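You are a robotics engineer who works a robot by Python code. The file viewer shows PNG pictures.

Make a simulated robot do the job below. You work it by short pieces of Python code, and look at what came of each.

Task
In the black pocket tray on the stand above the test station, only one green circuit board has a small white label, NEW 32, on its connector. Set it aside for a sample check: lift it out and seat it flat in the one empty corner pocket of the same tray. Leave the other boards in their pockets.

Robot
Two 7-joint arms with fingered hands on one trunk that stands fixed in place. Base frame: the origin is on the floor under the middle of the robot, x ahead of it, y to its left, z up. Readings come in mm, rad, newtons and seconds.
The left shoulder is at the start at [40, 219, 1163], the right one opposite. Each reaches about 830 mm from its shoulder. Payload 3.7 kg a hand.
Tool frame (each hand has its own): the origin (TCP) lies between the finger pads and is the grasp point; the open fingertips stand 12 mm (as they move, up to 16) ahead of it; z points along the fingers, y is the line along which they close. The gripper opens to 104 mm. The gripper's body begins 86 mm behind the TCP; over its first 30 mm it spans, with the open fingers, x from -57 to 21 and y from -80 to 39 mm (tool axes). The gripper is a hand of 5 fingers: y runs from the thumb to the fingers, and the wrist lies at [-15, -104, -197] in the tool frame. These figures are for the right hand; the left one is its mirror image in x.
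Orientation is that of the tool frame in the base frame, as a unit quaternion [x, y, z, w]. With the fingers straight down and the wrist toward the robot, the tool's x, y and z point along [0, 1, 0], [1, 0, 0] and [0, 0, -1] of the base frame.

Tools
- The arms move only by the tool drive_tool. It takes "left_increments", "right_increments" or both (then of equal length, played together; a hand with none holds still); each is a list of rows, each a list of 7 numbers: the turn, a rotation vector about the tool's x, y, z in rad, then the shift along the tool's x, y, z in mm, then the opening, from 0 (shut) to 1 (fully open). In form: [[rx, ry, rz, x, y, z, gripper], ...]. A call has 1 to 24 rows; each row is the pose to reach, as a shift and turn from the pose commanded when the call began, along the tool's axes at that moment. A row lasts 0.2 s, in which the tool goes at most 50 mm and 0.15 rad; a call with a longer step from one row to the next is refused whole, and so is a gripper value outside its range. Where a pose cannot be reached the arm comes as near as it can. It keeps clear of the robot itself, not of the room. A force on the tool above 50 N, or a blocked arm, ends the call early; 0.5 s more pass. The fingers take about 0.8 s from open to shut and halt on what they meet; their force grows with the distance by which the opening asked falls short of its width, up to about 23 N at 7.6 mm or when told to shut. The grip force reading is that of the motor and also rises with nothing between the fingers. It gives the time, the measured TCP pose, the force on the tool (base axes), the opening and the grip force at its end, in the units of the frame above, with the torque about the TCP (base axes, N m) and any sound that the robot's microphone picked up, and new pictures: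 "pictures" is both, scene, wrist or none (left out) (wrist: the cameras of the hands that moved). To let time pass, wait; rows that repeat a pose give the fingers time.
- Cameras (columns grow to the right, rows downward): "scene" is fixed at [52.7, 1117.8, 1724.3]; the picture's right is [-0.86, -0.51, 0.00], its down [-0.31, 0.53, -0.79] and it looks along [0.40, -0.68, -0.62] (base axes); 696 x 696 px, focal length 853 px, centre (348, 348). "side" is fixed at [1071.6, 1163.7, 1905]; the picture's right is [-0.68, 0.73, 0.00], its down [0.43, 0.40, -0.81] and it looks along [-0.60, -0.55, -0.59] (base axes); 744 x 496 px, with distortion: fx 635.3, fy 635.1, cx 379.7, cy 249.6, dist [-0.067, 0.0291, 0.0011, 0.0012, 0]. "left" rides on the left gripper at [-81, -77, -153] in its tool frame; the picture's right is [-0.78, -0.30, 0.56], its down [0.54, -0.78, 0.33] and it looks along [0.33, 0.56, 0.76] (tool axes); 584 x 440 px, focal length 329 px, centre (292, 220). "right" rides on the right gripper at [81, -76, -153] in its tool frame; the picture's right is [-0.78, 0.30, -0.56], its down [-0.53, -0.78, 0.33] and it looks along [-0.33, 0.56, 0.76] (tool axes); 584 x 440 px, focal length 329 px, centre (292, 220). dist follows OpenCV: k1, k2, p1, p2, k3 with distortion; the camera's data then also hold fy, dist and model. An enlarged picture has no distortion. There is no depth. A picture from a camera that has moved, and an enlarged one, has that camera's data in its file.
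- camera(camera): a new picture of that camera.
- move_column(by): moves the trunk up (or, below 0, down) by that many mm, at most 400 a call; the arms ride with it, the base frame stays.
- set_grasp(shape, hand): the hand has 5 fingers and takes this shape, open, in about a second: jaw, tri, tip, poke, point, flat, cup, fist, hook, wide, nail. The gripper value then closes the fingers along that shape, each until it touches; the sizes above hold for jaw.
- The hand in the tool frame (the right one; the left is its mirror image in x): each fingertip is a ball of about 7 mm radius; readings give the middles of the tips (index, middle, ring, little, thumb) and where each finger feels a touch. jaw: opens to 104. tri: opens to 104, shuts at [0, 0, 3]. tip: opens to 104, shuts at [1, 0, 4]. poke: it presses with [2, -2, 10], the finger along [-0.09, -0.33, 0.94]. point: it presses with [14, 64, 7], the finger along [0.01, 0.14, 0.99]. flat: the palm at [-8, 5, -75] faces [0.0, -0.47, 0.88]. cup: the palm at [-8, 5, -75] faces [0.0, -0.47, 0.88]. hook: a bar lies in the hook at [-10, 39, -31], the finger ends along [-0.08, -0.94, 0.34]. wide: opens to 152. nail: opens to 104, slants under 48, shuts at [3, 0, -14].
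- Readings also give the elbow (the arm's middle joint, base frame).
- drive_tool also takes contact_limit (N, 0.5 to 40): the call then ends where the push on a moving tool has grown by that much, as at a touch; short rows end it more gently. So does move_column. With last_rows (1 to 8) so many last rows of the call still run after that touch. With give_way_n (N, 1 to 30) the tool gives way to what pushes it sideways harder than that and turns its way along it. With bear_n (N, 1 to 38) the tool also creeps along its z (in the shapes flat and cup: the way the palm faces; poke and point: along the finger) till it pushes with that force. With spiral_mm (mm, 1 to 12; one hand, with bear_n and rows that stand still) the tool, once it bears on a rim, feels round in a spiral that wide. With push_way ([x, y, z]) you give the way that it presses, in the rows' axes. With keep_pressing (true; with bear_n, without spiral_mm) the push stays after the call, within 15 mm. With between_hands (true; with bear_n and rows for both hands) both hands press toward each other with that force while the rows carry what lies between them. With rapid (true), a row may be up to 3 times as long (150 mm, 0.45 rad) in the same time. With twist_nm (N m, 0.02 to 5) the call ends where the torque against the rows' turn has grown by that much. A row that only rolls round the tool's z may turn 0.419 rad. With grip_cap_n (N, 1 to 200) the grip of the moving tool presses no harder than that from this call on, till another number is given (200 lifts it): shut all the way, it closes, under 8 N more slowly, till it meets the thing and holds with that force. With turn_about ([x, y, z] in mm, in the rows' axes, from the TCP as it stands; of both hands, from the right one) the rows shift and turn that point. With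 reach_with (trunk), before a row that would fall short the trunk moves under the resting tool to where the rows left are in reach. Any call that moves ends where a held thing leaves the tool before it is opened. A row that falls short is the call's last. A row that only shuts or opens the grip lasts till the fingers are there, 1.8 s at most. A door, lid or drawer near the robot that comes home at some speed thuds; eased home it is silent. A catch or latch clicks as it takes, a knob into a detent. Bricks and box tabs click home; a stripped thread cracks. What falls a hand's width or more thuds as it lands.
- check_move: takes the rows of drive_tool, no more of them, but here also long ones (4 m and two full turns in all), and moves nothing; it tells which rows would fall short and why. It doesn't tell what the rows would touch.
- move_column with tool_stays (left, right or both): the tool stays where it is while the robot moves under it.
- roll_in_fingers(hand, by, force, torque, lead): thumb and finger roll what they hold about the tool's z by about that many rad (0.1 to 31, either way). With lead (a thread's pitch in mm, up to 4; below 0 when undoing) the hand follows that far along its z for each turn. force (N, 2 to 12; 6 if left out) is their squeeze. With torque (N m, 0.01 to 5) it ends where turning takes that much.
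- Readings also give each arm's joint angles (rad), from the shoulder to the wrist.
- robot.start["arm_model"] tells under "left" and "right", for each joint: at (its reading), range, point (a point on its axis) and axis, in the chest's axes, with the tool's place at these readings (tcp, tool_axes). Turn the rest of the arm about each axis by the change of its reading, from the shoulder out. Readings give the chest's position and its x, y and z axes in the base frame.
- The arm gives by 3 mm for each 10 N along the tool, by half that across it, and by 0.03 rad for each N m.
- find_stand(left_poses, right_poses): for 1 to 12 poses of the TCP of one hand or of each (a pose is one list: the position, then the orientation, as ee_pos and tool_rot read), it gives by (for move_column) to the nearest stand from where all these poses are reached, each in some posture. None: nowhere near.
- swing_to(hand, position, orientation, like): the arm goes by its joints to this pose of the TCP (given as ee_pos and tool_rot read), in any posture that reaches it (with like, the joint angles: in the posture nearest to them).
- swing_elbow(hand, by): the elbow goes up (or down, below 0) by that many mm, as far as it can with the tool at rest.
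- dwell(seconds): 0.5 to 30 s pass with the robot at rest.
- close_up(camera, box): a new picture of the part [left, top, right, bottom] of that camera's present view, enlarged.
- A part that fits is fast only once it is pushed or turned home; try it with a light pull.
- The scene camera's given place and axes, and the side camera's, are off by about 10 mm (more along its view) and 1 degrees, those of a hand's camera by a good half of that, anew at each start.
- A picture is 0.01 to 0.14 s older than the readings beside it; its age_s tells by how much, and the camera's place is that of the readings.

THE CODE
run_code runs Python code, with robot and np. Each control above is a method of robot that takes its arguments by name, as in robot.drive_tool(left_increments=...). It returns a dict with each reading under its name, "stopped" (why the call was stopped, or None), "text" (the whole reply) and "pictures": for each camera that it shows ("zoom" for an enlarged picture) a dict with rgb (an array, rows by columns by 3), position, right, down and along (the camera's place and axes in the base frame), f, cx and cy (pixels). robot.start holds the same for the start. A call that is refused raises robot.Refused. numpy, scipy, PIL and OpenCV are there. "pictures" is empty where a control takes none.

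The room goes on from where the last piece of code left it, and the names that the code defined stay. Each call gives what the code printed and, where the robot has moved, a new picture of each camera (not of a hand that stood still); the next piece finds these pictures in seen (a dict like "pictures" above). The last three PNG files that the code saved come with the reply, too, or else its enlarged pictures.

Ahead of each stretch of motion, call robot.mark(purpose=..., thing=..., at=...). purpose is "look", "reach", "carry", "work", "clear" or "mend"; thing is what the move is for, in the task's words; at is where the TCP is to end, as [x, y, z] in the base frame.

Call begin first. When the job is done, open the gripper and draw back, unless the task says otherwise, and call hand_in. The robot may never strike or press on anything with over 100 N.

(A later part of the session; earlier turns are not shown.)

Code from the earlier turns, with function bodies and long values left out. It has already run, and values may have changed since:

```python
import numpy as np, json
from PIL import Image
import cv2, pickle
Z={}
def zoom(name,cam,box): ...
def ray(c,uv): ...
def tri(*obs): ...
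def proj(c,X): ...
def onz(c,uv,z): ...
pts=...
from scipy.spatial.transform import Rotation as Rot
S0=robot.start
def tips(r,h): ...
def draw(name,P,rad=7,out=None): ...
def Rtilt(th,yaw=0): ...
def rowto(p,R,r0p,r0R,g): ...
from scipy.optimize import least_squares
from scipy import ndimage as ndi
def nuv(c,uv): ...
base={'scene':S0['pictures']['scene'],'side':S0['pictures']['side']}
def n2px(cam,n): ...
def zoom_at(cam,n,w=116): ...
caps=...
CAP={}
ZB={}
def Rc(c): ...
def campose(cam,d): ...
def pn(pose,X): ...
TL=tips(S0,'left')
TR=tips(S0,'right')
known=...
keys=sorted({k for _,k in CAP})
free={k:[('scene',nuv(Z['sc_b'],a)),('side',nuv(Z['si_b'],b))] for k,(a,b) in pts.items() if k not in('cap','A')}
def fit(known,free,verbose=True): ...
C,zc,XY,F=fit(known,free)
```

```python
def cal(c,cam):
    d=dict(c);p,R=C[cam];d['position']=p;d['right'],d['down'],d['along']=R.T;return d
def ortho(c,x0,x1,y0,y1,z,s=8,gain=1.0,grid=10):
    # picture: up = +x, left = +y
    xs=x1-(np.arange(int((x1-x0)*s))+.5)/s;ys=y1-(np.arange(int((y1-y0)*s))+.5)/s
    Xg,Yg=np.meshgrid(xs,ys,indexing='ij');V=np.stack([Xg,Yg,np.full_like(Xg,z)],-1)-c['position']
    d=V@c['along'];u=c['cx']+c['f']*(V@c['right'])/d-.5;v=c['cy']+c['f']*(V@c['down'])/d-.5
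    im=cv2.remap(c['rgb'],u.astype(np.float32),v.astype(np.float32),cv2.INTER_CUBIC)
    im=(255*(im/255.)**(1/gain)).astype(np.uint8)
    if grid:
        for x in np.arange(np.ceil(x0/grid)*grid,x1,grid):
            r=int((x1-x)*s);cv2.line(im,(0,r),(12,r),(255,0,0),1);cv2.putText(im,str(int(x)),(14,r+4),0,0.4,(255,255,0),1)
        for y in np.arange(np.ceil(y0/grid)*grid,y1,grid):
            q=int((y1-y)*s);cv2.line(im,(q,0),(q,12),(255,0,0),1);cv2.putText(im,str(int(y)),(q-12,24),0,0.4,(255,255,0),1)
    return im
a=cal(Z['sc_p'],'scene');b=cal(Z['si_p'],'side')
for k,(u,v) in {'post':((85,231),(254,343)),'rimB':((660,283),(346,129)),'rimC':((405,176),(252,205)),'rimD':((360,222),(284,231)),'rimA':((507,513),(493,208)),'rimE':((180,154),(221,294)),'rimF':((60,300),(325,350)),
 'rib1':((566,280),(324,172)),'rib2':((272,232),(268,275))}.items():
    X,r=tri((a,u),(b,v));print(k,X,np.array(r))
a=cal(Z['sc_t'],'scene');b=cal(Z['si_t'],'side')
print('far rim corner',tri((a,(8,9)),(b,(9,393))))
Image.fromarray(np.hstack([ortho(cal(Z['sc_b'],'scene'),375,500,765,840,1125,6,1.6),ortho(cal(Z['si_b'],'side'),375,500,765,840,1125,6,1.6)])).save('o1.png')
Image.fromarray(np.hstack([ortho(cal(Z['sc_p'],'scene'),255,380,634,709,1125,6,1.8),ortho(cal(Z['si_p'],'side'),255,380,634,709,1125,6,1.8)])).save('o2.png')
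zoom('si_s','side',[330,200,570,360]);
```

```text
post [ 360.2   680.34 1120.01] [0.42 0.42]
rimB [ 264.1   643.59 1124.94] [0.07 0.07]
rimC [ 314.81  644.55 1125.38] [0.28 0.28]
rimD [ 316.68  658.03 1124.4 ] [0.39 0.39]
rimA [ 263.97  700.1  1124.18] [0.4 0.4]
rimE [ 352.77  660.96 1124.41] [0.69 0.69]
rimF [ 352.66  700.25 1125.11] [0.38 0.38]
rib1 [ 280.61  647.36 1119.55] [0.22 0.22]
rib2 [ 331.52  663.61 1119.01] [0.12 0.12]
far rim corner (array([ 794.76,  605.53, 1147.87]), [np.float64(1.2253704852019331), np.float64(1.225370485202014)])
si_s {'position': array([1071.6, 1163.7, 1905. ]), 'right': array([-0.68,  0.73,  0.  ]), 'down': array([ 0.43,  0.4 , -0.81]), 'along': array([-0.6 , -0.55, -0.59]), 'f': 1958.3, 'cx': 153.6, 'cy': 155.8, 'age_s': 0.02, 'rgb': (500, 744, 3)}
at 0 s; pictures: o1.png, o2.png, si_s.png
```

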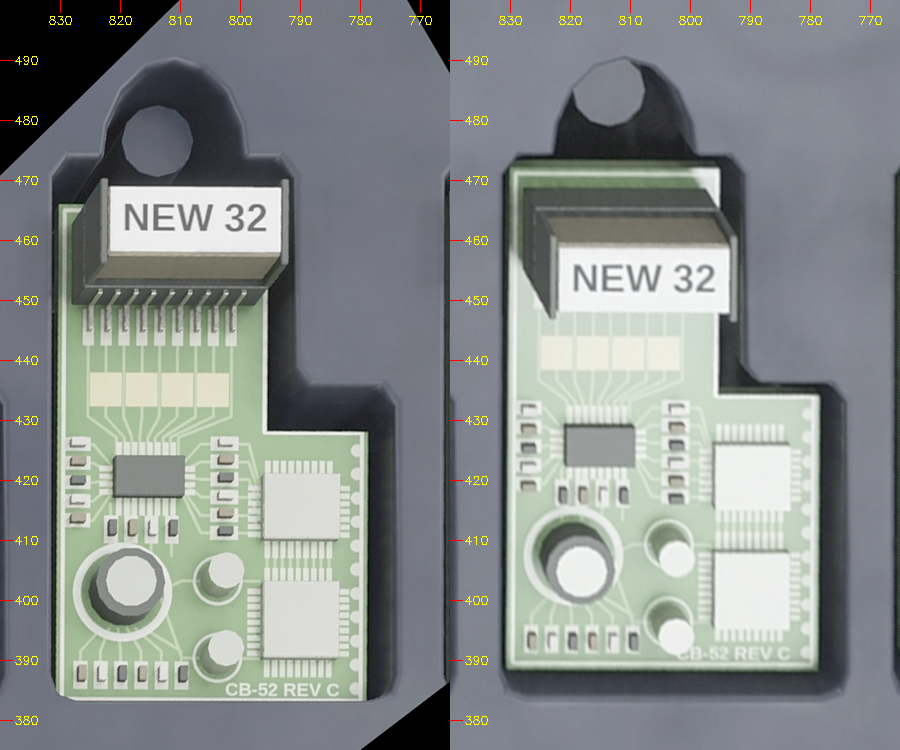

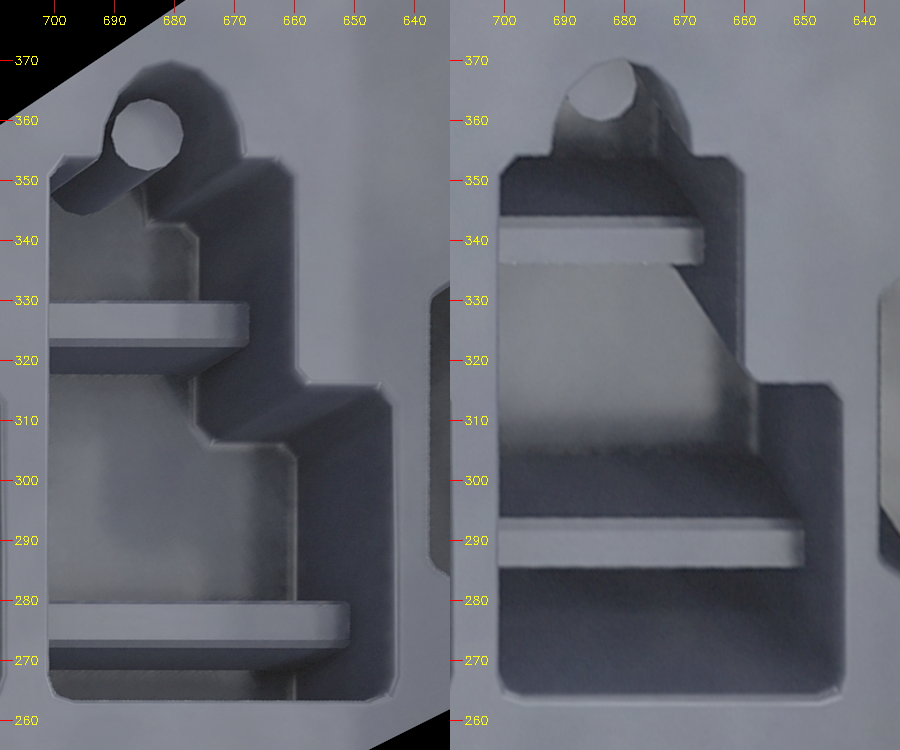

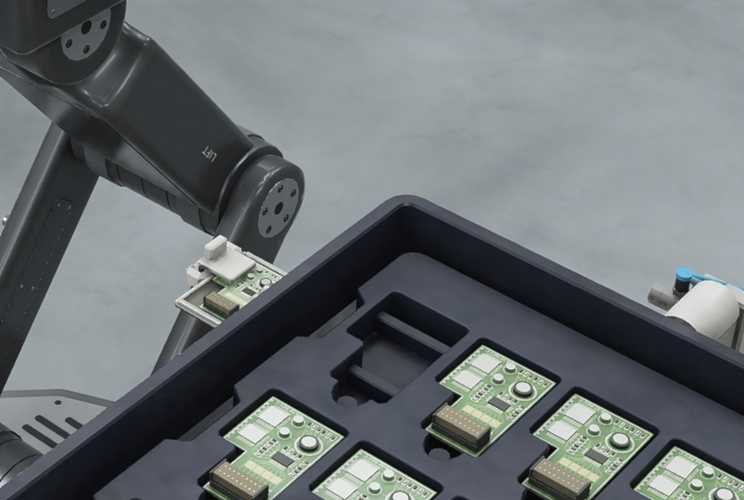

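```python
RG=Rtilt(42)
PRE=np.array([458.8,809.0,1162.0])
robot.mark(purpose='reach',thing='green circuit board labelled NEW 32',at=[458.8,809.0,1132.0])
r=robot.set_grasp(shape='tip',hand='left')
print(r['text'])
cmd_p=np.array(r['left_ee_pos']);cmd_R=Rot.from_quat(r['left_tool_rot']).as_matrix()
def smooth(t): return t*t*(3-2*t)
def approach_rows(p0,R0,p1,R1,n,g0,g1):
    rv=Rot.from_matrix(R0.T@R1).as_rotvec();rows=[]
    c=np.array([p0[0]+0.7*(p1[0]-p0[0]),p0[1]+0.7*(p1[1]-p0[1]),p1[2]+85])
    for i in range(1,n+1):
        s=smooth(i/n);p=(1-s)**2*p0+2*s*(1-s)*c+s*s*p1
        rows.append(list(rv*min(1,smooth(min(1,i/(n-2)))))+list(R0.T@(p-p0))+[g0+(g1-g0)*smooth(min(1,i/(n-4)))])
    return [[float(v) for v in r] for r in rows]
rows=approach_rows(cmd_p,cmd_R,PRE,RG,22,1.0,0.21)
A=np.array(rows);print(np.linalg.norm(np.diff(np.vstack([np.zeros(7),A])[:,3:6],axis=0),axis=1))
print(cmd_p+A[:,3:6]@cmd_R.T)
print(robot.check_move(left_increments=rows)['text'])
```

```text
time: 0.9
left_ee_pos: [196.7, 302.3, 1286.4]
left_tool_rot: [0.707, 0.707, -0.001, 0.0]
left_force: [0.5, 0.2, -0.6]
left_torque: [0.06, 0.01, 0.0]
left_opening: 103.0
left_gripper_force: 0.0
left_shape: tip
left_fingertips: [[-1.0, 58.5, 3.1], [9.1, -2.7, -43.3], [25.1, -7.9, -50.1], [37.1, -8.4, -55.8], [-0.2, -59.3, 2.3]]
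left_joint angles: [0.679, 2.059, 0.546, 2.098, 2.293, -1.756, 0.73]
left_elbow: [-44.5, 493.9, 1298.6]
right_ee_pos: [291.9, 32.5, 1286.7]
right_tool_rot: [0.707, 0.707, 0.0, 0.001]
right_force: [-0.9, 0.5, 0.9]
right_torque: [-0.01, -0.01, 0.0]
right_opening: 103.6
right_gripper_force: 0.0
right_shape: jaw
right_fingertips: [[5.6, 58.3, 3.3], [-11.3, 58.9, 4.4], [-28.0, 58.8, 0.6], [-43.4, 57.2, -18.7], [-0.1, -59.4, 1.8]]
right_joint angles: [2.37, 0.18, -1.185, 1.745, 1.805, -1.944, 1.639]
right_elbow: [254.6, -258.4, 1391.6]
trunk travel left (down, up): [-400.0, 71.0]
chest position: [0.3, 2.1, 1163.4]
chest axes: [[1.0, 0.0, 0.0001], [0.0, 1.0, -0.0019], [-0.0001, 0.0019, 1.0]]
[ 4.82 13.76 21.56 28.13 33.42 37.45 40.23 41.84 42.38 41.95 40.69 38.72
 36.17 33.18 29.86 26.31 22.59 18.78 14.87 10.86  6.7   2.3 ]
[[ 198.9   306.56 1285.92]
 [ 205.19  318.71 1284.54]
 [ 215.04  337.75 1282.29]
 [ 227.88  362.58 1279.19]
 [ 243.13  392.07 1275.25]
 [ 260.2   425.06 1270.49]
 [ 278.5   460.44 1264.93]
 [ 297.51  497.18 1258.6 ]
 [ 316.71  534.3  1251.55]
 [ 335.65  570.93 1243.85]
 [ 353.96  606.32 1235.6 ]
 [ 371.3   639.84 1226.93]
 [ 387.4   670.97 1217.99]
 [ 402.07  699.33 1208.97]
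 [ 415.17  724.64 1200.07]
 [ 426.59  746.74 1191.52]
 [ 436.31  765.52 1183.56]
 [ 444.3   780.96 1176.47]
 [ 450.56  793.06 1170.5 ]
 [ 455.08  801.81 1165.93]
 [ 457.85  807.17 1163.02]
 [ 458.8   809.   1162.  ]]
every row is in reach
left fingertips at the last pose, as now bent (base frame): [[517.0, 809.0, 1161.0], [456.0, 786.0, 1201.0], [451.0, 793.0, 1217.0], [450.0, 798.0, 1230.0], [400.0, 809.0, 1162.0]]
at 1 s; pictures: scene, side
```

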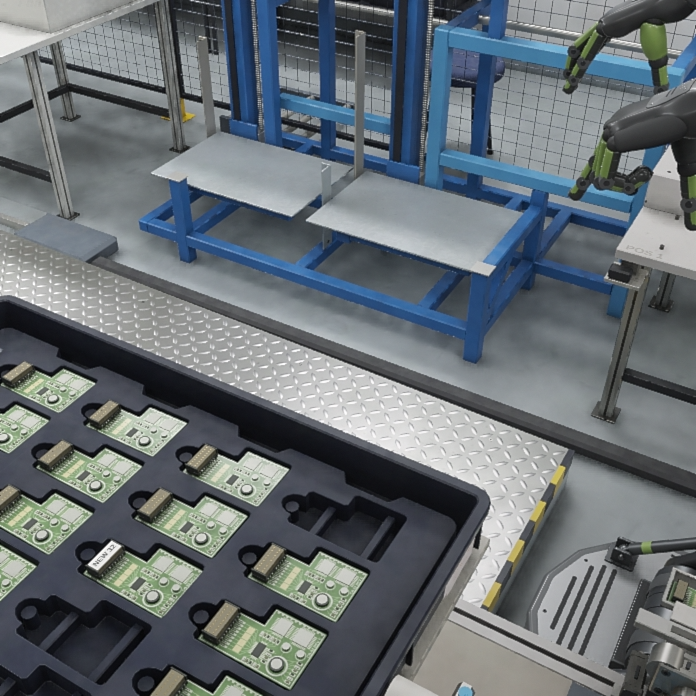

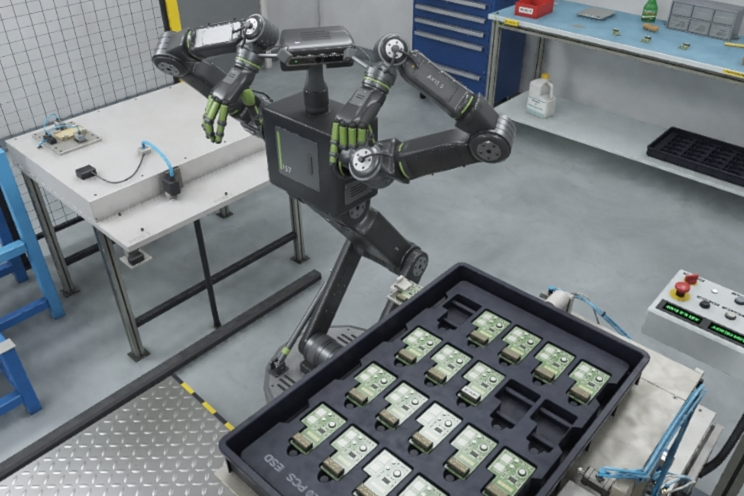

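```python
def show(r):
    print(r['stopped'],'t',r['time'],'pos',r['left_ee_pos'],'rot',r['left_tool_rot'],'F',r['left_force'],'T',r['left_torque'],'open',r['left_opening'],'grip',r['left_gripper_force'])
    print(' tips',r['left_fingertips'][0],r['left_fingertips'][4],'base',tips(r,'left')[[0,4]].round(1).tolist(),'q',r['left_joint angles'],'elbow',r['left_elbow'],'chest',r['chest position'])
    Rm=Rot.from_quat(r['left_tool_rot']).as_matrix();print(' rot err deg',np.degrees(Rot.from_matrix(Rm@RG.T).as_rotvec()))
    for k in r:
        if 'touch' in k or 'sound' in k: print(' ',k,r[k])
r1=robot.drive_tool(left_increments=rows,pictures='both')
cmd_p=PRE.copy();cmd_R=RG.copy()
show(r1)
zoom('sc_1','scene',[50,470,190,610]);zoom('si_1','side',[410,335,534,417.7])
for n,cam in(('sc_1','scene'),('si_1','side')):
    Z[n+'c']=cal(Z[n],cam);draw(n+'c',tips(r1,'left')[[0,4]],out=n+'.png')
```

```text
None t 6.5 pos [458.6, 806.5, 1162.1] rot [0.658, 0.661, 0.254, -0.255] F [-0.3, 0.1, 0.2] T [0.02, -0.03, 0.03] open 22.5 grip 0.1
 tips [0.0, 17.8, 4.0] [0.0, -18.7, 3.2] base [[476.4, 809.3, 1159.1], [439.9, 808.6, 1159.7]] q [-0.532, 1.984, 0.415, 0.764, 1.763, -0.792, -0.785] elbow [122.1, 506.9, 1271.6] chest [0.8, 1.6, 1162.3]
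 rot err deg [ 0.2  -0.01  0.26]
sc_1 {'position': array([  52.7, 1117.8, 1724.3]), 'right': array([-0.86, -0.51,  0.  ]), 'down': array([-0.31,  0.53, -0.79]), 'along': array([ 0.4 , -0.68, -0.62]), 'f': 4241.7, 'cx': 1481.5, 'cy': -606.5, 'age_s': 0.035, 'rgb': (696, 696, 3)}
si_1 {'position': array([1071.6, 1163.7, 1905. ]), 'right': array([-0.68,  0.73,  0.  ]), 'down': array([ 0.43,  0.4 , -0.81]), 'along': array([-0.6 , -0.55, -0.59]), 'f': 3782.9, 'cx': -180.8, 'cy': -508.4, 'age_s': 0.042, 'rgb': (500, 744, 3)}
at 7 s; pictures: scene, left, side, sc_1.png, si_1.png
```

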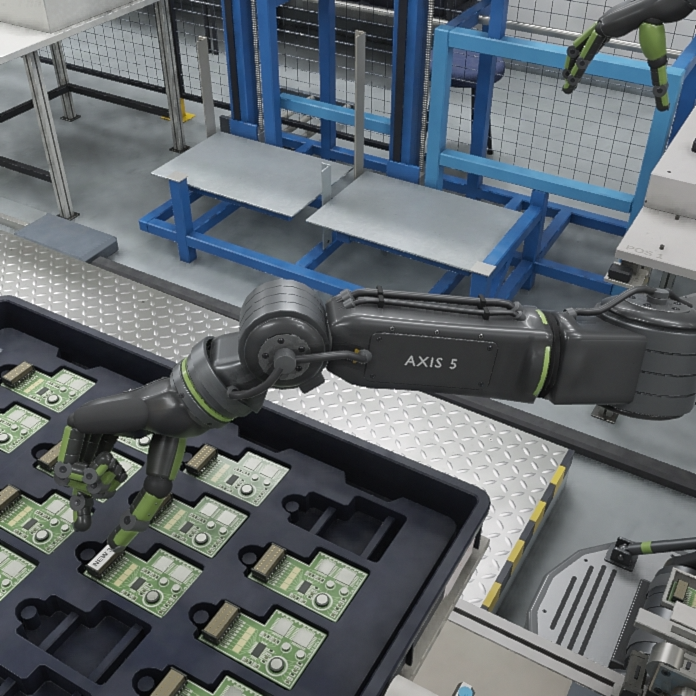

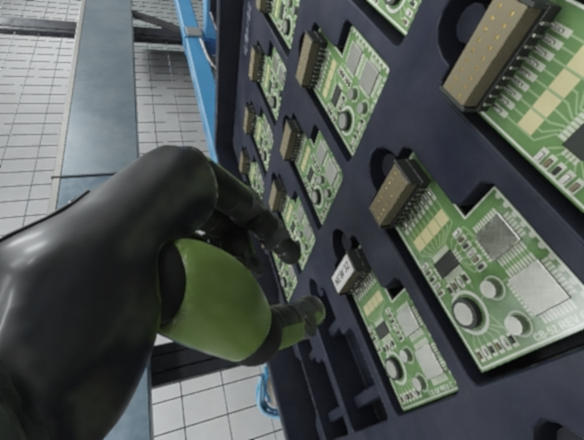

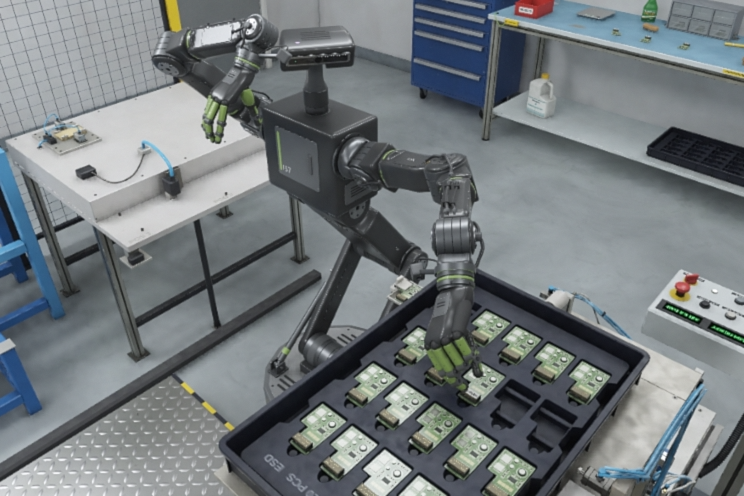

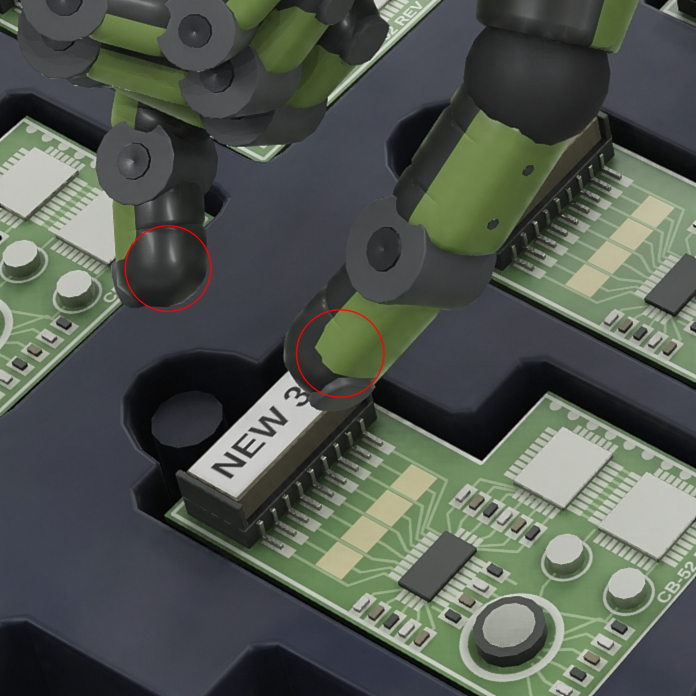

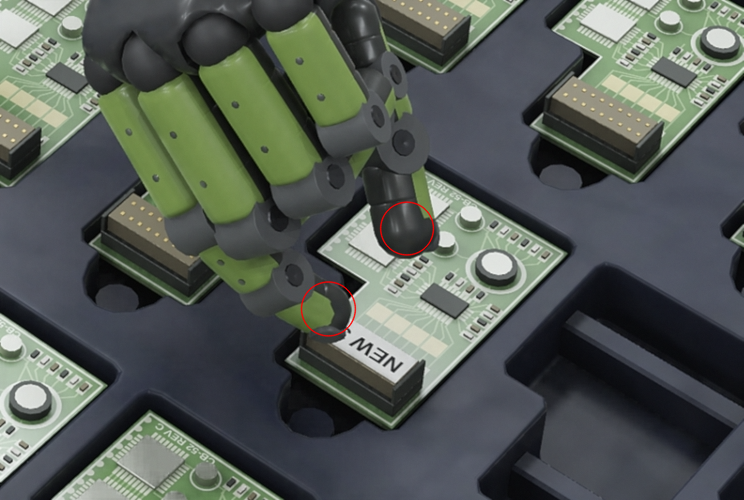

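```python
T1=tips(r1,'left')
known2=known+[('scene',nuv(Z['sc_1'],(164,264)),T1[0],0.4),('scene',nuv(Z['sc_1'],(335,350)),T1[4],0.4),('side',nuv(Z['si_1'],(324,310)),T1[0],0.5),('side',nuv(Z['si_1'],(404,226)),T1[4],0.5)]
C,zc,XY,F=fit(known2,free)
zoom('l_1','left',[250,200,410,320.5]);
Z['l_1f']=r1['pictures']['left']
```

```text
cost 12.935516805870712 cams [ 11.86 -24.37 -20.67] [ 0.25  0.4  -0.23] [-5.52  0.36 -5.41] [-0.32  0.27 -0.8 ]
known res [ 0.48 -0.49 -0.11  0.07 -0.64 -0.5  -0.52 -0.63  0.32  0.41 -1.03  0.35
  0.31 -0.37 -1.15  0.3   1.05  0.42  0.43 -0.27  0.07 -0.11  0.42 -0.47
  0.63 -0.53  0.1   1.38]
zc 1123.5895856089703 0.3653371107084568
(0, 1) [284.44 751.87]
(0, 2) [284.27 817.02]
(0, 3) [284.19 882.78]
(1, 0) [404.27 686.62]
(1, 1) [405.39 751.49]
(1, 2) [402.93 817.65]
(2, 0) [524.96 685.79]
(2, 1) [525.13 752.15]
(2, 2) [524.96 817.58]
(2, 3) [525.07 883.18]
(2, 4) [524.87 948.79]
(3, 0) [644.63 686.36]
(3, 1) [644.75 751.47]
(3, 2) [644.45 817.2 ]
B [ 384.56  777.55 1121.57] [0.51 0.51 0.71]
C [ 429.56  776.71 1120.58] [0.5 0.5 0.7]
D [ 429.88  793.27 1120.26] [0.5  0.49 0.7 ]
F [ 467.66  828.39 1120.64] [0.51 0.49 0.7 ]
c1 [ 404.97  801.65 1122.83] [0.51 0.49 0.7 ]
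c2 [ 391.82  801.71 1122.95] [0.52 0.5  0.71]
l1 [ 463.1   796.51 1131.43] [0.5  0.49 0.69]
l2 [ 452.45  796.7  1131.83] [0.5  0.49 0.69]
l3 [ 452.47  824.88 1131.75] [0.51 0.48 0.69]
l4 [ 463.43  824.86 1130.89] [0.51 0.48 0.69]
post [ 479.4   811.04 1119.31] [0.51 0.49 0.7 ]
l_1 {'position': array([ 384.7,  643.5, 1221. ]), 'right': array([-0.3 , -0.2 , -0.93]), 'down': array([-0.78,  0.62,  0.11]), 'along': array([ 0.55,  0.76, -0.34]), 'f': 1200.2, 'cx': 153.3, 'cy': 73.1, 'age_s': 0.025, 'rgb': (440, 584, 3)}
at 7 s; pictures: l_1.png
```

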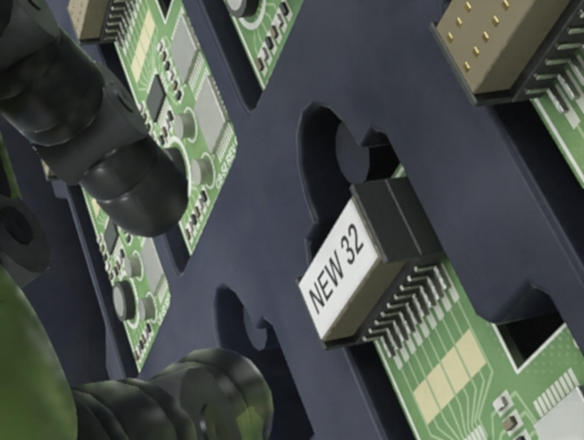

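```python
def rows_rel(offs,g,rots=None):
    # offs: base-frame shifts from the commanded pose; rots: base-frame rotation vectors
    out=[]
    for i,o in enumerate(offs):
        rv=np.zeros(3) if rots is None else cmd_R.T@np.array(rots[i])
        gi=g[i] if hasattr(g,'__len__') else g
        out.append([float(v) for v in list(rv)+list(cmd_R.T@np.array(o,float))+[gi]])
    return out
D=np.array([-0.3,-0.5,-30.3])
fr=[0.12,0.28,0.44,0.6,0.74,0.85,0.93,0.975,1.0]
r2=robot.drive_tool(left_increments=rows_rel([D*f for f in fr],0.21),contact_limit=3,pictures='both')
cmd_p=cmd_p+D
show(r2)
def look(tag,r,sb,ib,lb=[230,200,390,320.5]):
    for n,cam,b in(('sc_'+tag,'scene',sb),('si_'+tag,'side',ib),('l_'+tag,'left',lb)):
        Z[n]=robot.close_up(camera=cam,box=b)['pictures']['zoom']
        if cam!='left': Z[n+'c']=cal(Z[n],cam)
        Image.fromarray(Z[n]['rgb']).save(n+'.png')
look('2',r2,[60,490,200,630],[410,345,534,427.7])
```

```text
None t 8.8 pos [459.7, 807.0, 1132.4] rot [0.659, 0.661, 0.254, -0.255] F [-0.5, -0.3, 0.0] T [0.0, 0.02, -0.02] open 22.5 grip 0.0
 tips [0.0, 17.8, 4.0] [0.0, -18.7, 3.2] base [[477.5, 809.7, 1129.4], [441.0, 809.1, 1130.0]] q [-0.524, 1.939, 0.382, 0.836, 1.709, -0.738, -0.724] elbow [118.4, 511.5, 1258.0] chest [0.9, 1.7, 1162.3]
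 rot err deg [0.17 0.02 0.18]
at 9 s; pictures: scene, left, side, sc_2.png, si_2.png, l_2.png
```

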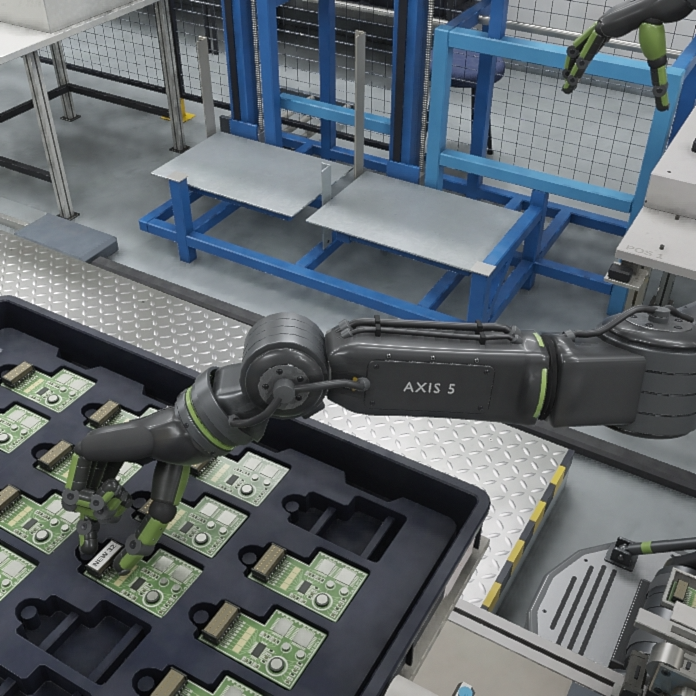

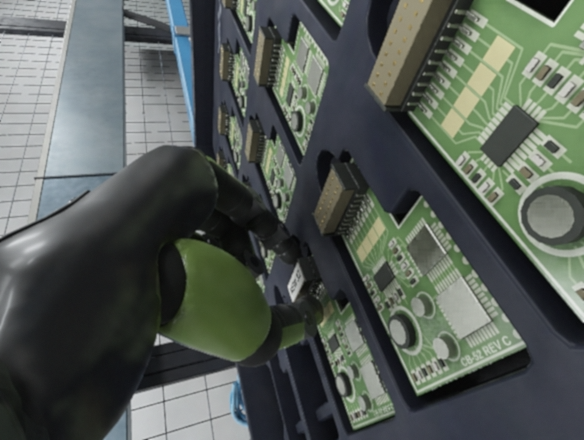

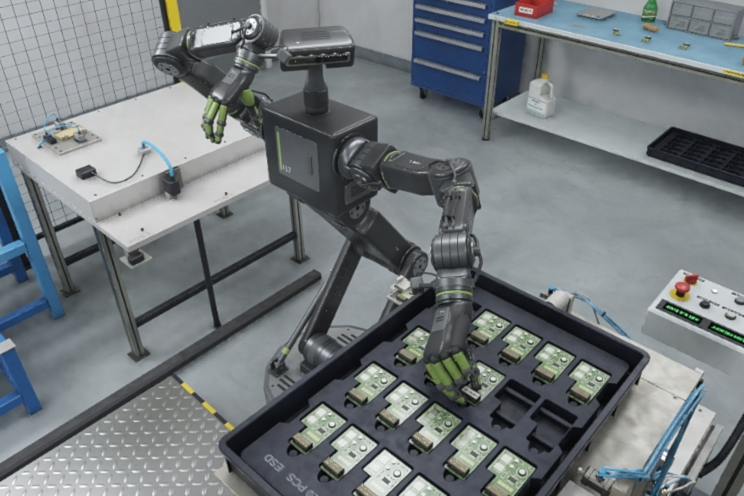

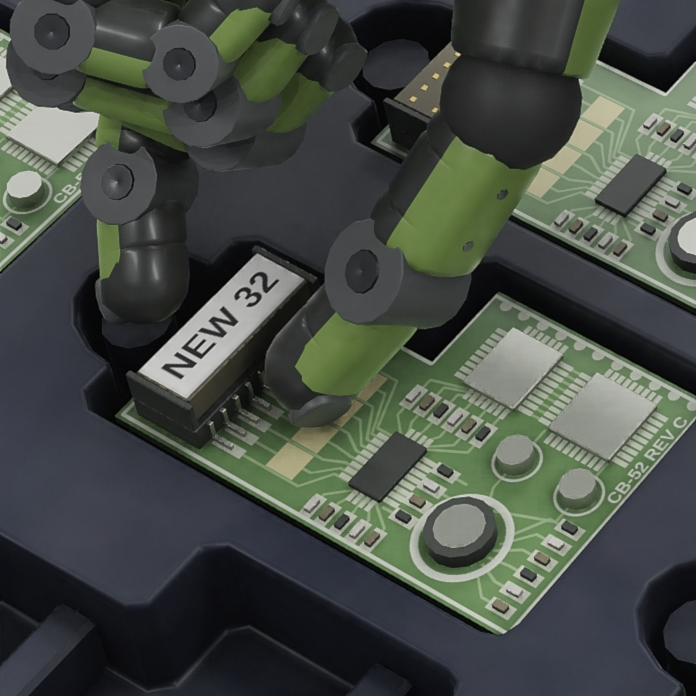

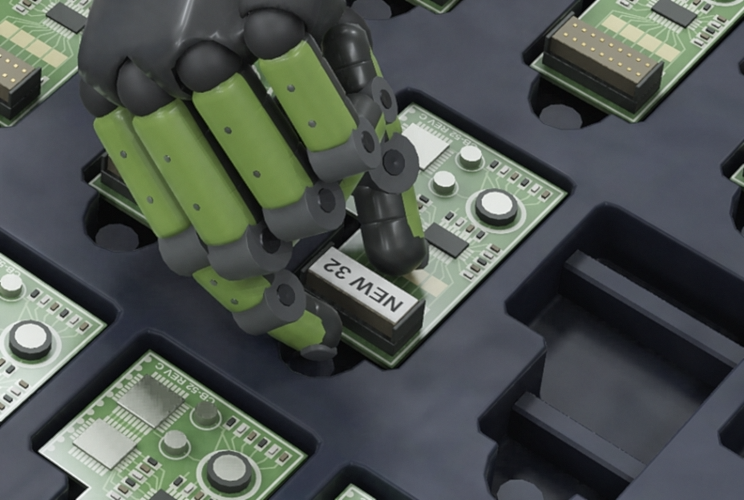

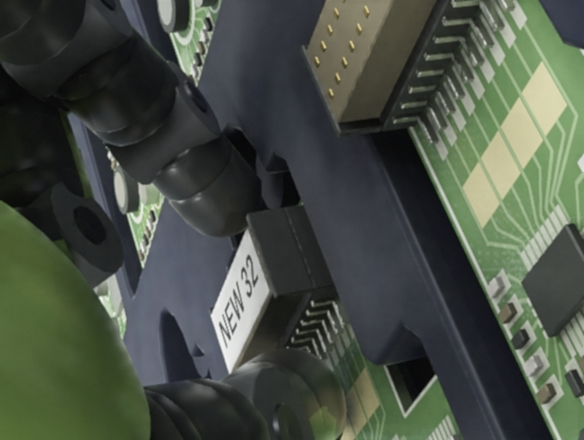

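```python
D=np.array([-0.8,-0.3,-1.0])
r3=robot.drive_tool(left_increments=rows_rel([D,D,D,D],[0.21,0.17,0.0,0.0]),grip_cap_n=12,pictures='both')
cmd_p=cmd_p+D
show(r3);print(r3['text'])
look('3',r3,[60,490,200,630],[410,345,534,427.7])
```

```text
None t 10.4 pos [460.0, 805.8, 1131.3] rot [0.659, 0.661, 0.254, -0.255] F [-0.2, 0.0, 1.0] T [0.02, 0.0, 0.01] open 13.3 grip 10.2
 tips [-1.3, 11.7, 3.9] [-0.8, -12.3, 2.4] base [[471.7, 807.5, 1127.5], [447.7, 806.8, 1129.0]] q [-0.517, 1.936, 0.377, 0.845, 1.7, -0.738, -0.717] elbow [116.5, 512.0, 1259.4] chest [0.8, 1.4, 1162.3]
 rot err deg [0.17 0.02 0.18]
  left_touch [[-1.1, 7.2, 2.8], None, None, None, [1.0, -7.3, 2.3]]
time: 10.4
left_ee_pos: [460.0, 805.8, 1131.3]
left_tool_rot: [0.659, 0.661, 0.254, -0.255]
left_force: [-0.2, 0.0, 1.0]
left_mean force: [0.08, -0.18, 0.47]
left_torque: [0.02, 0.0, 0.01]
left_opening: 13.3
left_gripper_force: 10.2
left_shape: tip
left_fingertips: [[-1.3, 11.7, 3.9], [9.0, -3.9, -56.8], [23.6, -7.1, -62.6], [35.9, -7.1, -68.6], [-0.8, -12.3, 2.4]]
left_touch: [[-1.1, 7.2, 2.8], -, -, -, [1.0, -7.3, 2.3]]
left_joint angles: [-0.517, 1.936, 0.377, 0.845, 1.7, -0.738, -0.717]
left_elbow: [116.5, 512.0, 1259.4]
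right_ee_pos: [293.5, 31.1, 1287.4]
right_tool_rot: [0.707, 0.707, -0.001, 0.0]
right_force: [0.0, 0.5, 0.1]
right_mean force: [-0.22, -0.17, -0.18]
right_torque: [-0.02, -0.02, 0.01]
right_opening: 103.6
right_gripper_force: 0.1
right_shape: jaw
right_fingertips: [[5.6, 58.3, 3.3], [-11.3, 58.9, 4.4], [-28.0, 58.8, 0.6], [-43.4, 57.2, -18.7], [-0.1, -59.4, 1.8]]
right_joint angles: [2.368, 0.183, -1.183, 1.749, 1.806, -1.944, 1.641]
right_elbow: [254.7, -261.5, 1395.8]
left joints allow a turn about the tool's z of: [0.349, -0.175]
trunk travel left (down, up): [-400.0, 71.0]
chest position: [0.8, 1.4, 1162.3]
chest axes: [[1.0, 0.0, -0.001], [0.0, 1.0, -0.0026], [0.001, 0.0026, 1.0]]
at 10 s; pictures: scene, left, side, sc_3.png, si_3.png, l_3.png
```

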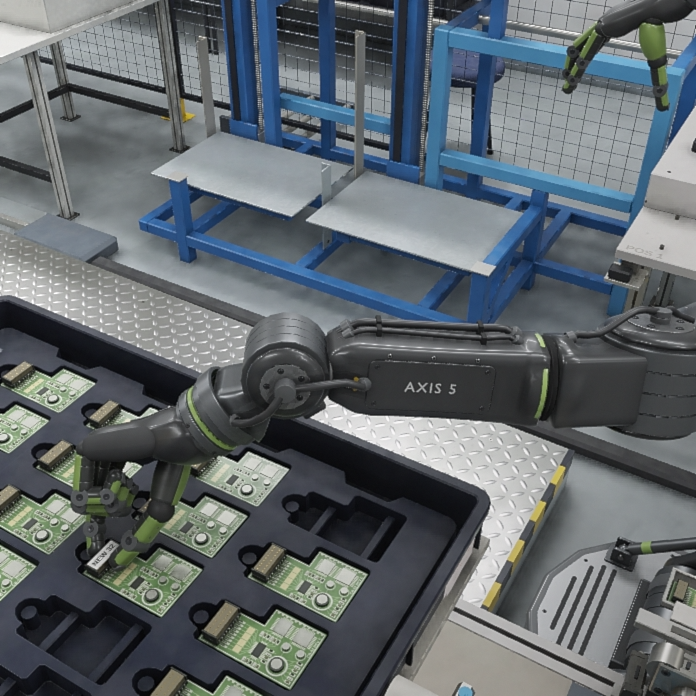

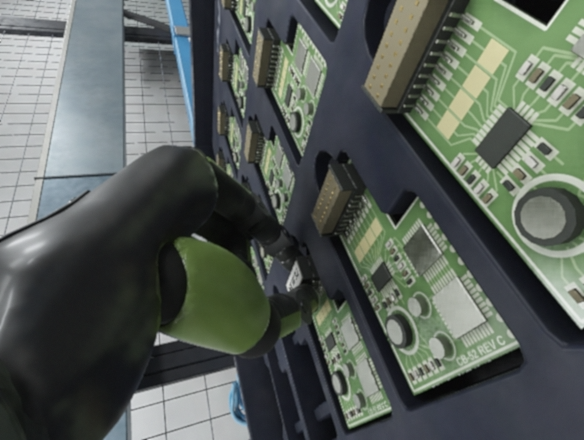

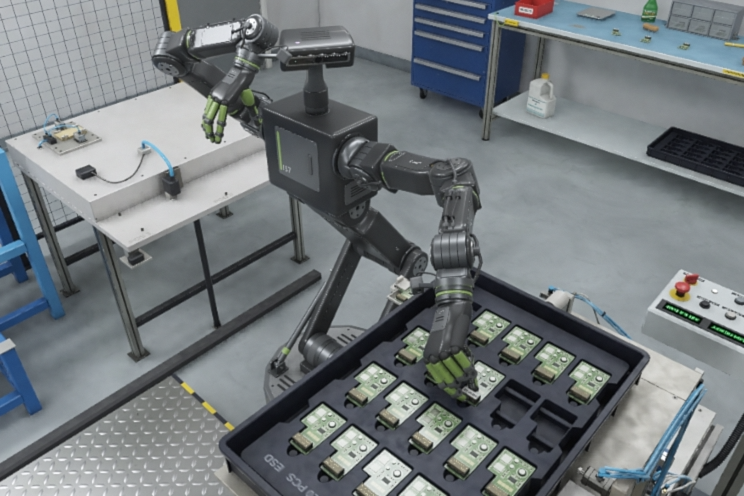

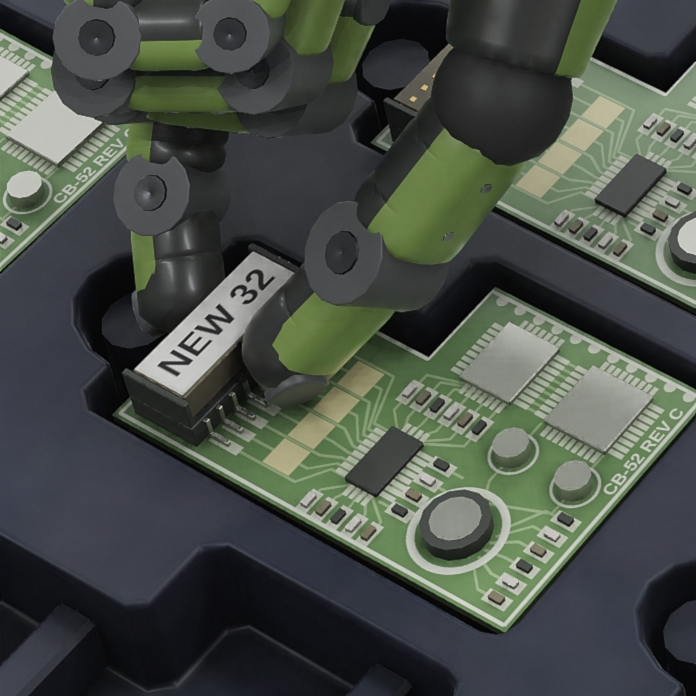

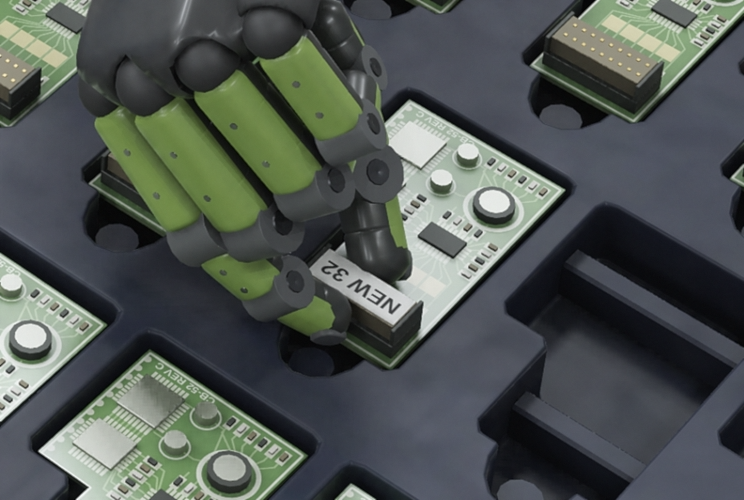

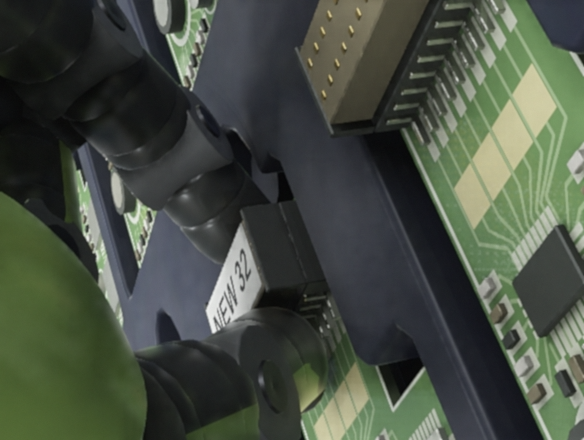

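```python
robot.mark(purpose='carry',thing='NEW 32 board to the empty corner pocket',at=[339.7,675.0,1131.5])
offs=[[0,0,h] for h in (2,6,12,19,26,31,34)]
r4=robot.drive_tool(left_increments=rows_rel(offs,0.0),pictures='both')
cmd_p=cmd_p+np.array(offs[-1])
show(r4)
look('4',r4,[60,475,200,615],[410,330,534,412.7],[230,200,470,380.8])
```

```text
None t 12.3 pos [456.3, 807.6, 1165.2] rot [0.659, 0.661, 0.254, -0.255] F [1.0, 0.4, -0.3] T [0.03, 0.0, -0.01] open 12.1 grip 11.9
 tips [-2.3, 10.7, 4.7] [1.1, -11.9, 2.7] base [[467.0, 809.1, 1160.2], [444.4, 810.2, 1163.9]] q [-0.52, 1.983, 0.421, 0.764, 1.754, -0.805, -0.789] elbow [124.8, 508.5, 1272.6] chest [0.9, 1.6, 1162.3]
 rot err deg [0.17 0.02 0.18]
  left_touch [[-0.6, 6.9, 2.1], None, None, None, [0.4, -7.1, 2.7]]
at 12 s; pictures: scene, left, side, sc_4.png, si_4.png, l_4.png
```

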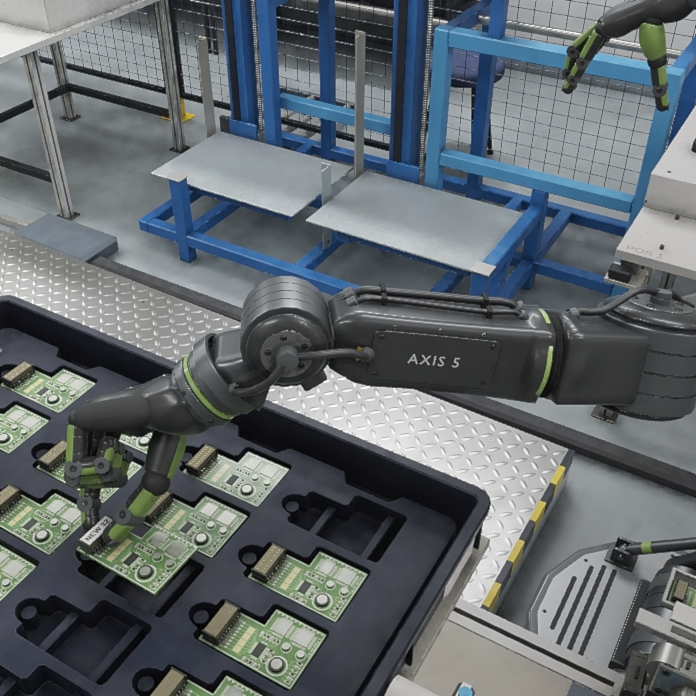

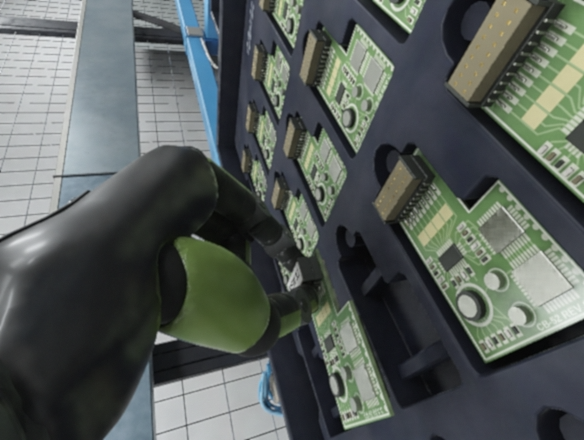

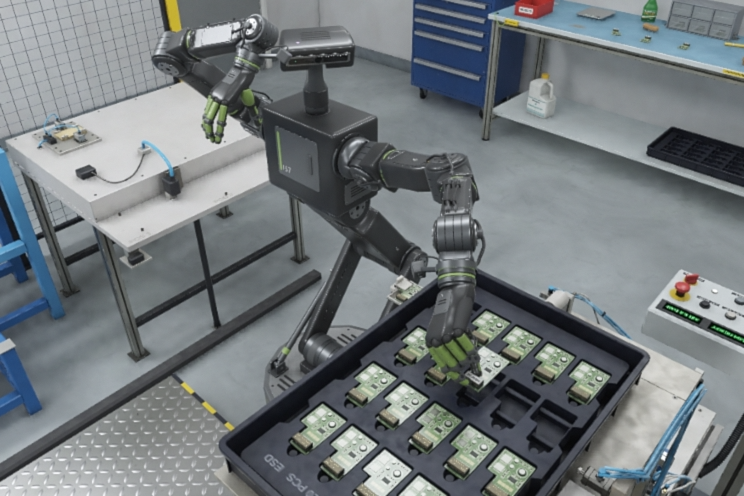

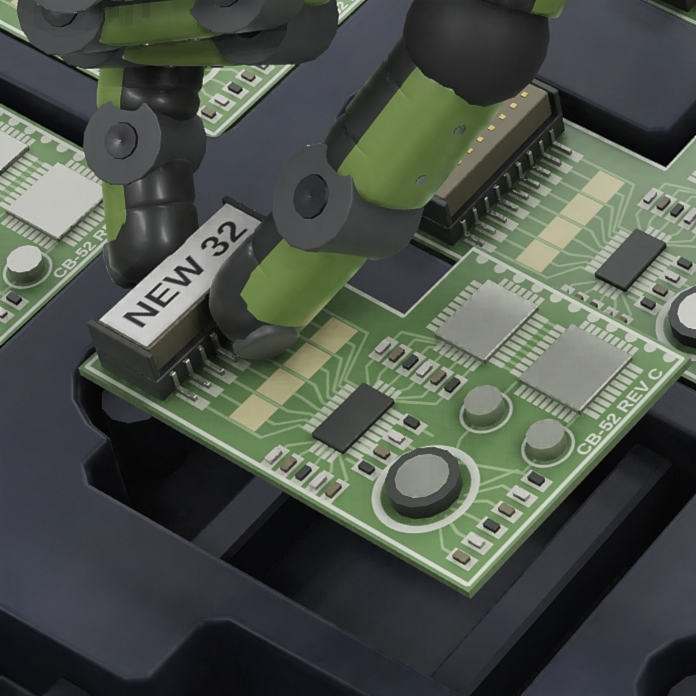

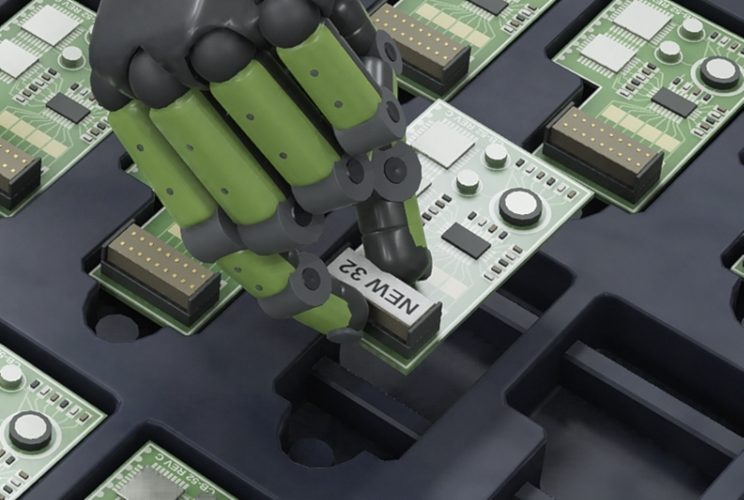

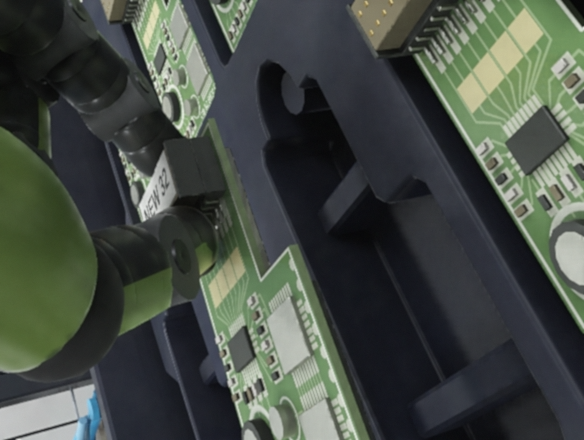

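```python
ZBD=1120.6
ref={'scene':cal(Z['sc_b'],'scene'),'side':cal(Z['si_b'],'side')}
O=np.array([457.9,810.7,ZBD])   # connector centre at board level, as it lay
def render(c,R,t,x0=382,x1=470,y0=774,y1=832,s=6,z=ZBD):
    xs=x1-(np.arange(int((x1-x0)*s))+.5)/s;ys=y1-(np.arange(int((y1-y0)*s))+.5)/s
    Xg,Yg=np.meshgrid(xs,ys,indexing='ij');Pm=np.stack([Xg,Yg,np.full_like(Xg,z)],-1)
    V=(Pm-O)@R.T+t-c['position'];d=V@c['along']
    u=c['cx']+c['f']*(V@c['right'])/d-.5;v=c['cy']+c['f']*(V@c['down'])/d-.5
    return cv2.remap(c['rgb'],u.astype(np.float32),v.astype(np.float32),cv2.INTER_CUBIC),Pm
def fitpose(obs,x0,loss='soft_l1'):
    def res(x):
        R=Rot.from_rotvec(x[:3]).as_matrix();r=[]
        for c,Pm,uv in obs:
            X=R@(Pm-O)+x[3:];d=(X-c['position'])@c['along'];r+=list((proj(c,X)-uv)*d/c['f'])
        return np.array(r)
    s=least_squares(res,x0,loss=loss,f_scale=0.2,x_scale=[.01]*3+[1]*3);return s.x,s.fun
def track(cams,x,it=3,sr=14):
    for _ in range(it):
        R=Rot.from_rotvec(x[:3]).as_matrix();obs=[];cnt={}
        for cam,c in cams.items():
            a,Pm=render(ref[cam],np.eye(3),O);b,_=render(c,R,x[3:])
            hp=lambda im:(lambda g:cv2.GaussianBlur(g,(0,0),1)-cv2.GaussianBlur(g,(0,0),8))(im[...,0].astype(np.float32))
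            a=hp(a);b=hp(b);h=24;cnt[cam]=0
            for i in range(h+sr,a.shape[0]-h-sr,16):
                for j in range(h+sr,a.shape[1]-h-sr,16):
                    p=Pm[i,j]
                    if p[0]>445 or (p[0]>424 and p[1]<799) or p[1]<782 or p[1]>825 or p[0]<390: continue
                    m=cv2.matchTemplate(b[i-h-sr:i+h+sr,j-h-sr:j+h+sr],a[i-h:i+h,j-h:j+h],cv2.TM_CCOEFF_NORMED)
                    _,mx,_,(u,v)=cv2.minMaxLoc(m)
                    if mx<0.7 or min(u,v)==0 or max(u,v)==2*sr: continue
                    du=u-sr+0.5*(m[v,u-1]-m[v,u+1])/(m[v,u-1]-2*mx+m[v,u+1]);dv=v-sr+0.5*(m[v-1,u]-m[v+1,u])/(m[v-1,u]-2*mx+m[v+1,u])
                    q=p+np.array([-dv/6,-du/6,0]);obs.append((c,p,proj(c,R@(q-O)+x[3:])));cnt[cam]+=1
        x,f=fitpose(obs,x)
    print('matches',cnt,'rms',np.sqrt(np.mean(f**2)),'rot deg',np.degrees(x[:3]),'t',x[3:])
    return x
M={k:np.array(F[k]) for k in F};M['cap']=np.array(list(XY[1,2])+[zc]);M['A']=np.array([384.6,828.6,ZBD])
for k in 'BCDF':M[k][2]=ZBD
a=Z['sc_4c'];b=Z['si_4c']
obs=[(a,M[k],uv) for k,uv in {'A':(471,588),'B':(690,358),'C':(474,248),'D':(406,316),'F':(80,367),'cap':(423,473),'c1':(485,402),'c2':(546,437)}.items()]
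obs+=[(b,M[k],uv) for k,uv in {'A':(593,193),'B':(441,99),'F':(407,371),'cap':(520,204),'c1':(467,179),'c2':(495,153)}.items()]
x,f=fitpose(obs,np.r_[0,0,0,O+[0,0,34]]);print(np.degrees(x[:3]),x[3:],np.sqrt(np.mean(f**2)))
x4=track({'scene':a,'side':b},x)
x3=track({'scene':Z['sc_3c'],'side':Z['si_3c']},np.r_[0,0,0,O])
R4=Rot.from_rotvec(x4[:3]).as_matrix()
for k in 'ABCDF':print(k,R4@(M[k]-O)+x4[3:])
Image.fromarray(np.hstack([render(ref['scene'],np.eye(3),O)[0],render(a,R4,x4[3:])[0],render(ref['side'],np.eye(3),O)[0],render(b,R4,x4[3:])[0]])).save('t.png')
```

```text
[ 0.2   2.68 -1.78] [ 456.31  811.29 1153.83] 0.31721520474186826
matches {'scene': 268, 'side': 198} rms 0.17043116288238094 rot deg [-0.21  2.66 -1.86] t [ 456.41  811.38 1154.03]
matches {'scene': 268, 'side': 192} rms 0.14599537608836413 rot deg [0.27 1.28 0.22] t [ 458.72  810.6  1120.43]
A [ 383.8   831.65 1157.35]
B [ 382.11  780.62 1157.58]
C [ 427.01  778.33 1155.49]
D [ 427.87  794.87 1155.41]
F [ 466.72  828.74 1153.5 ]
at 12 s; pictures: t.png
```

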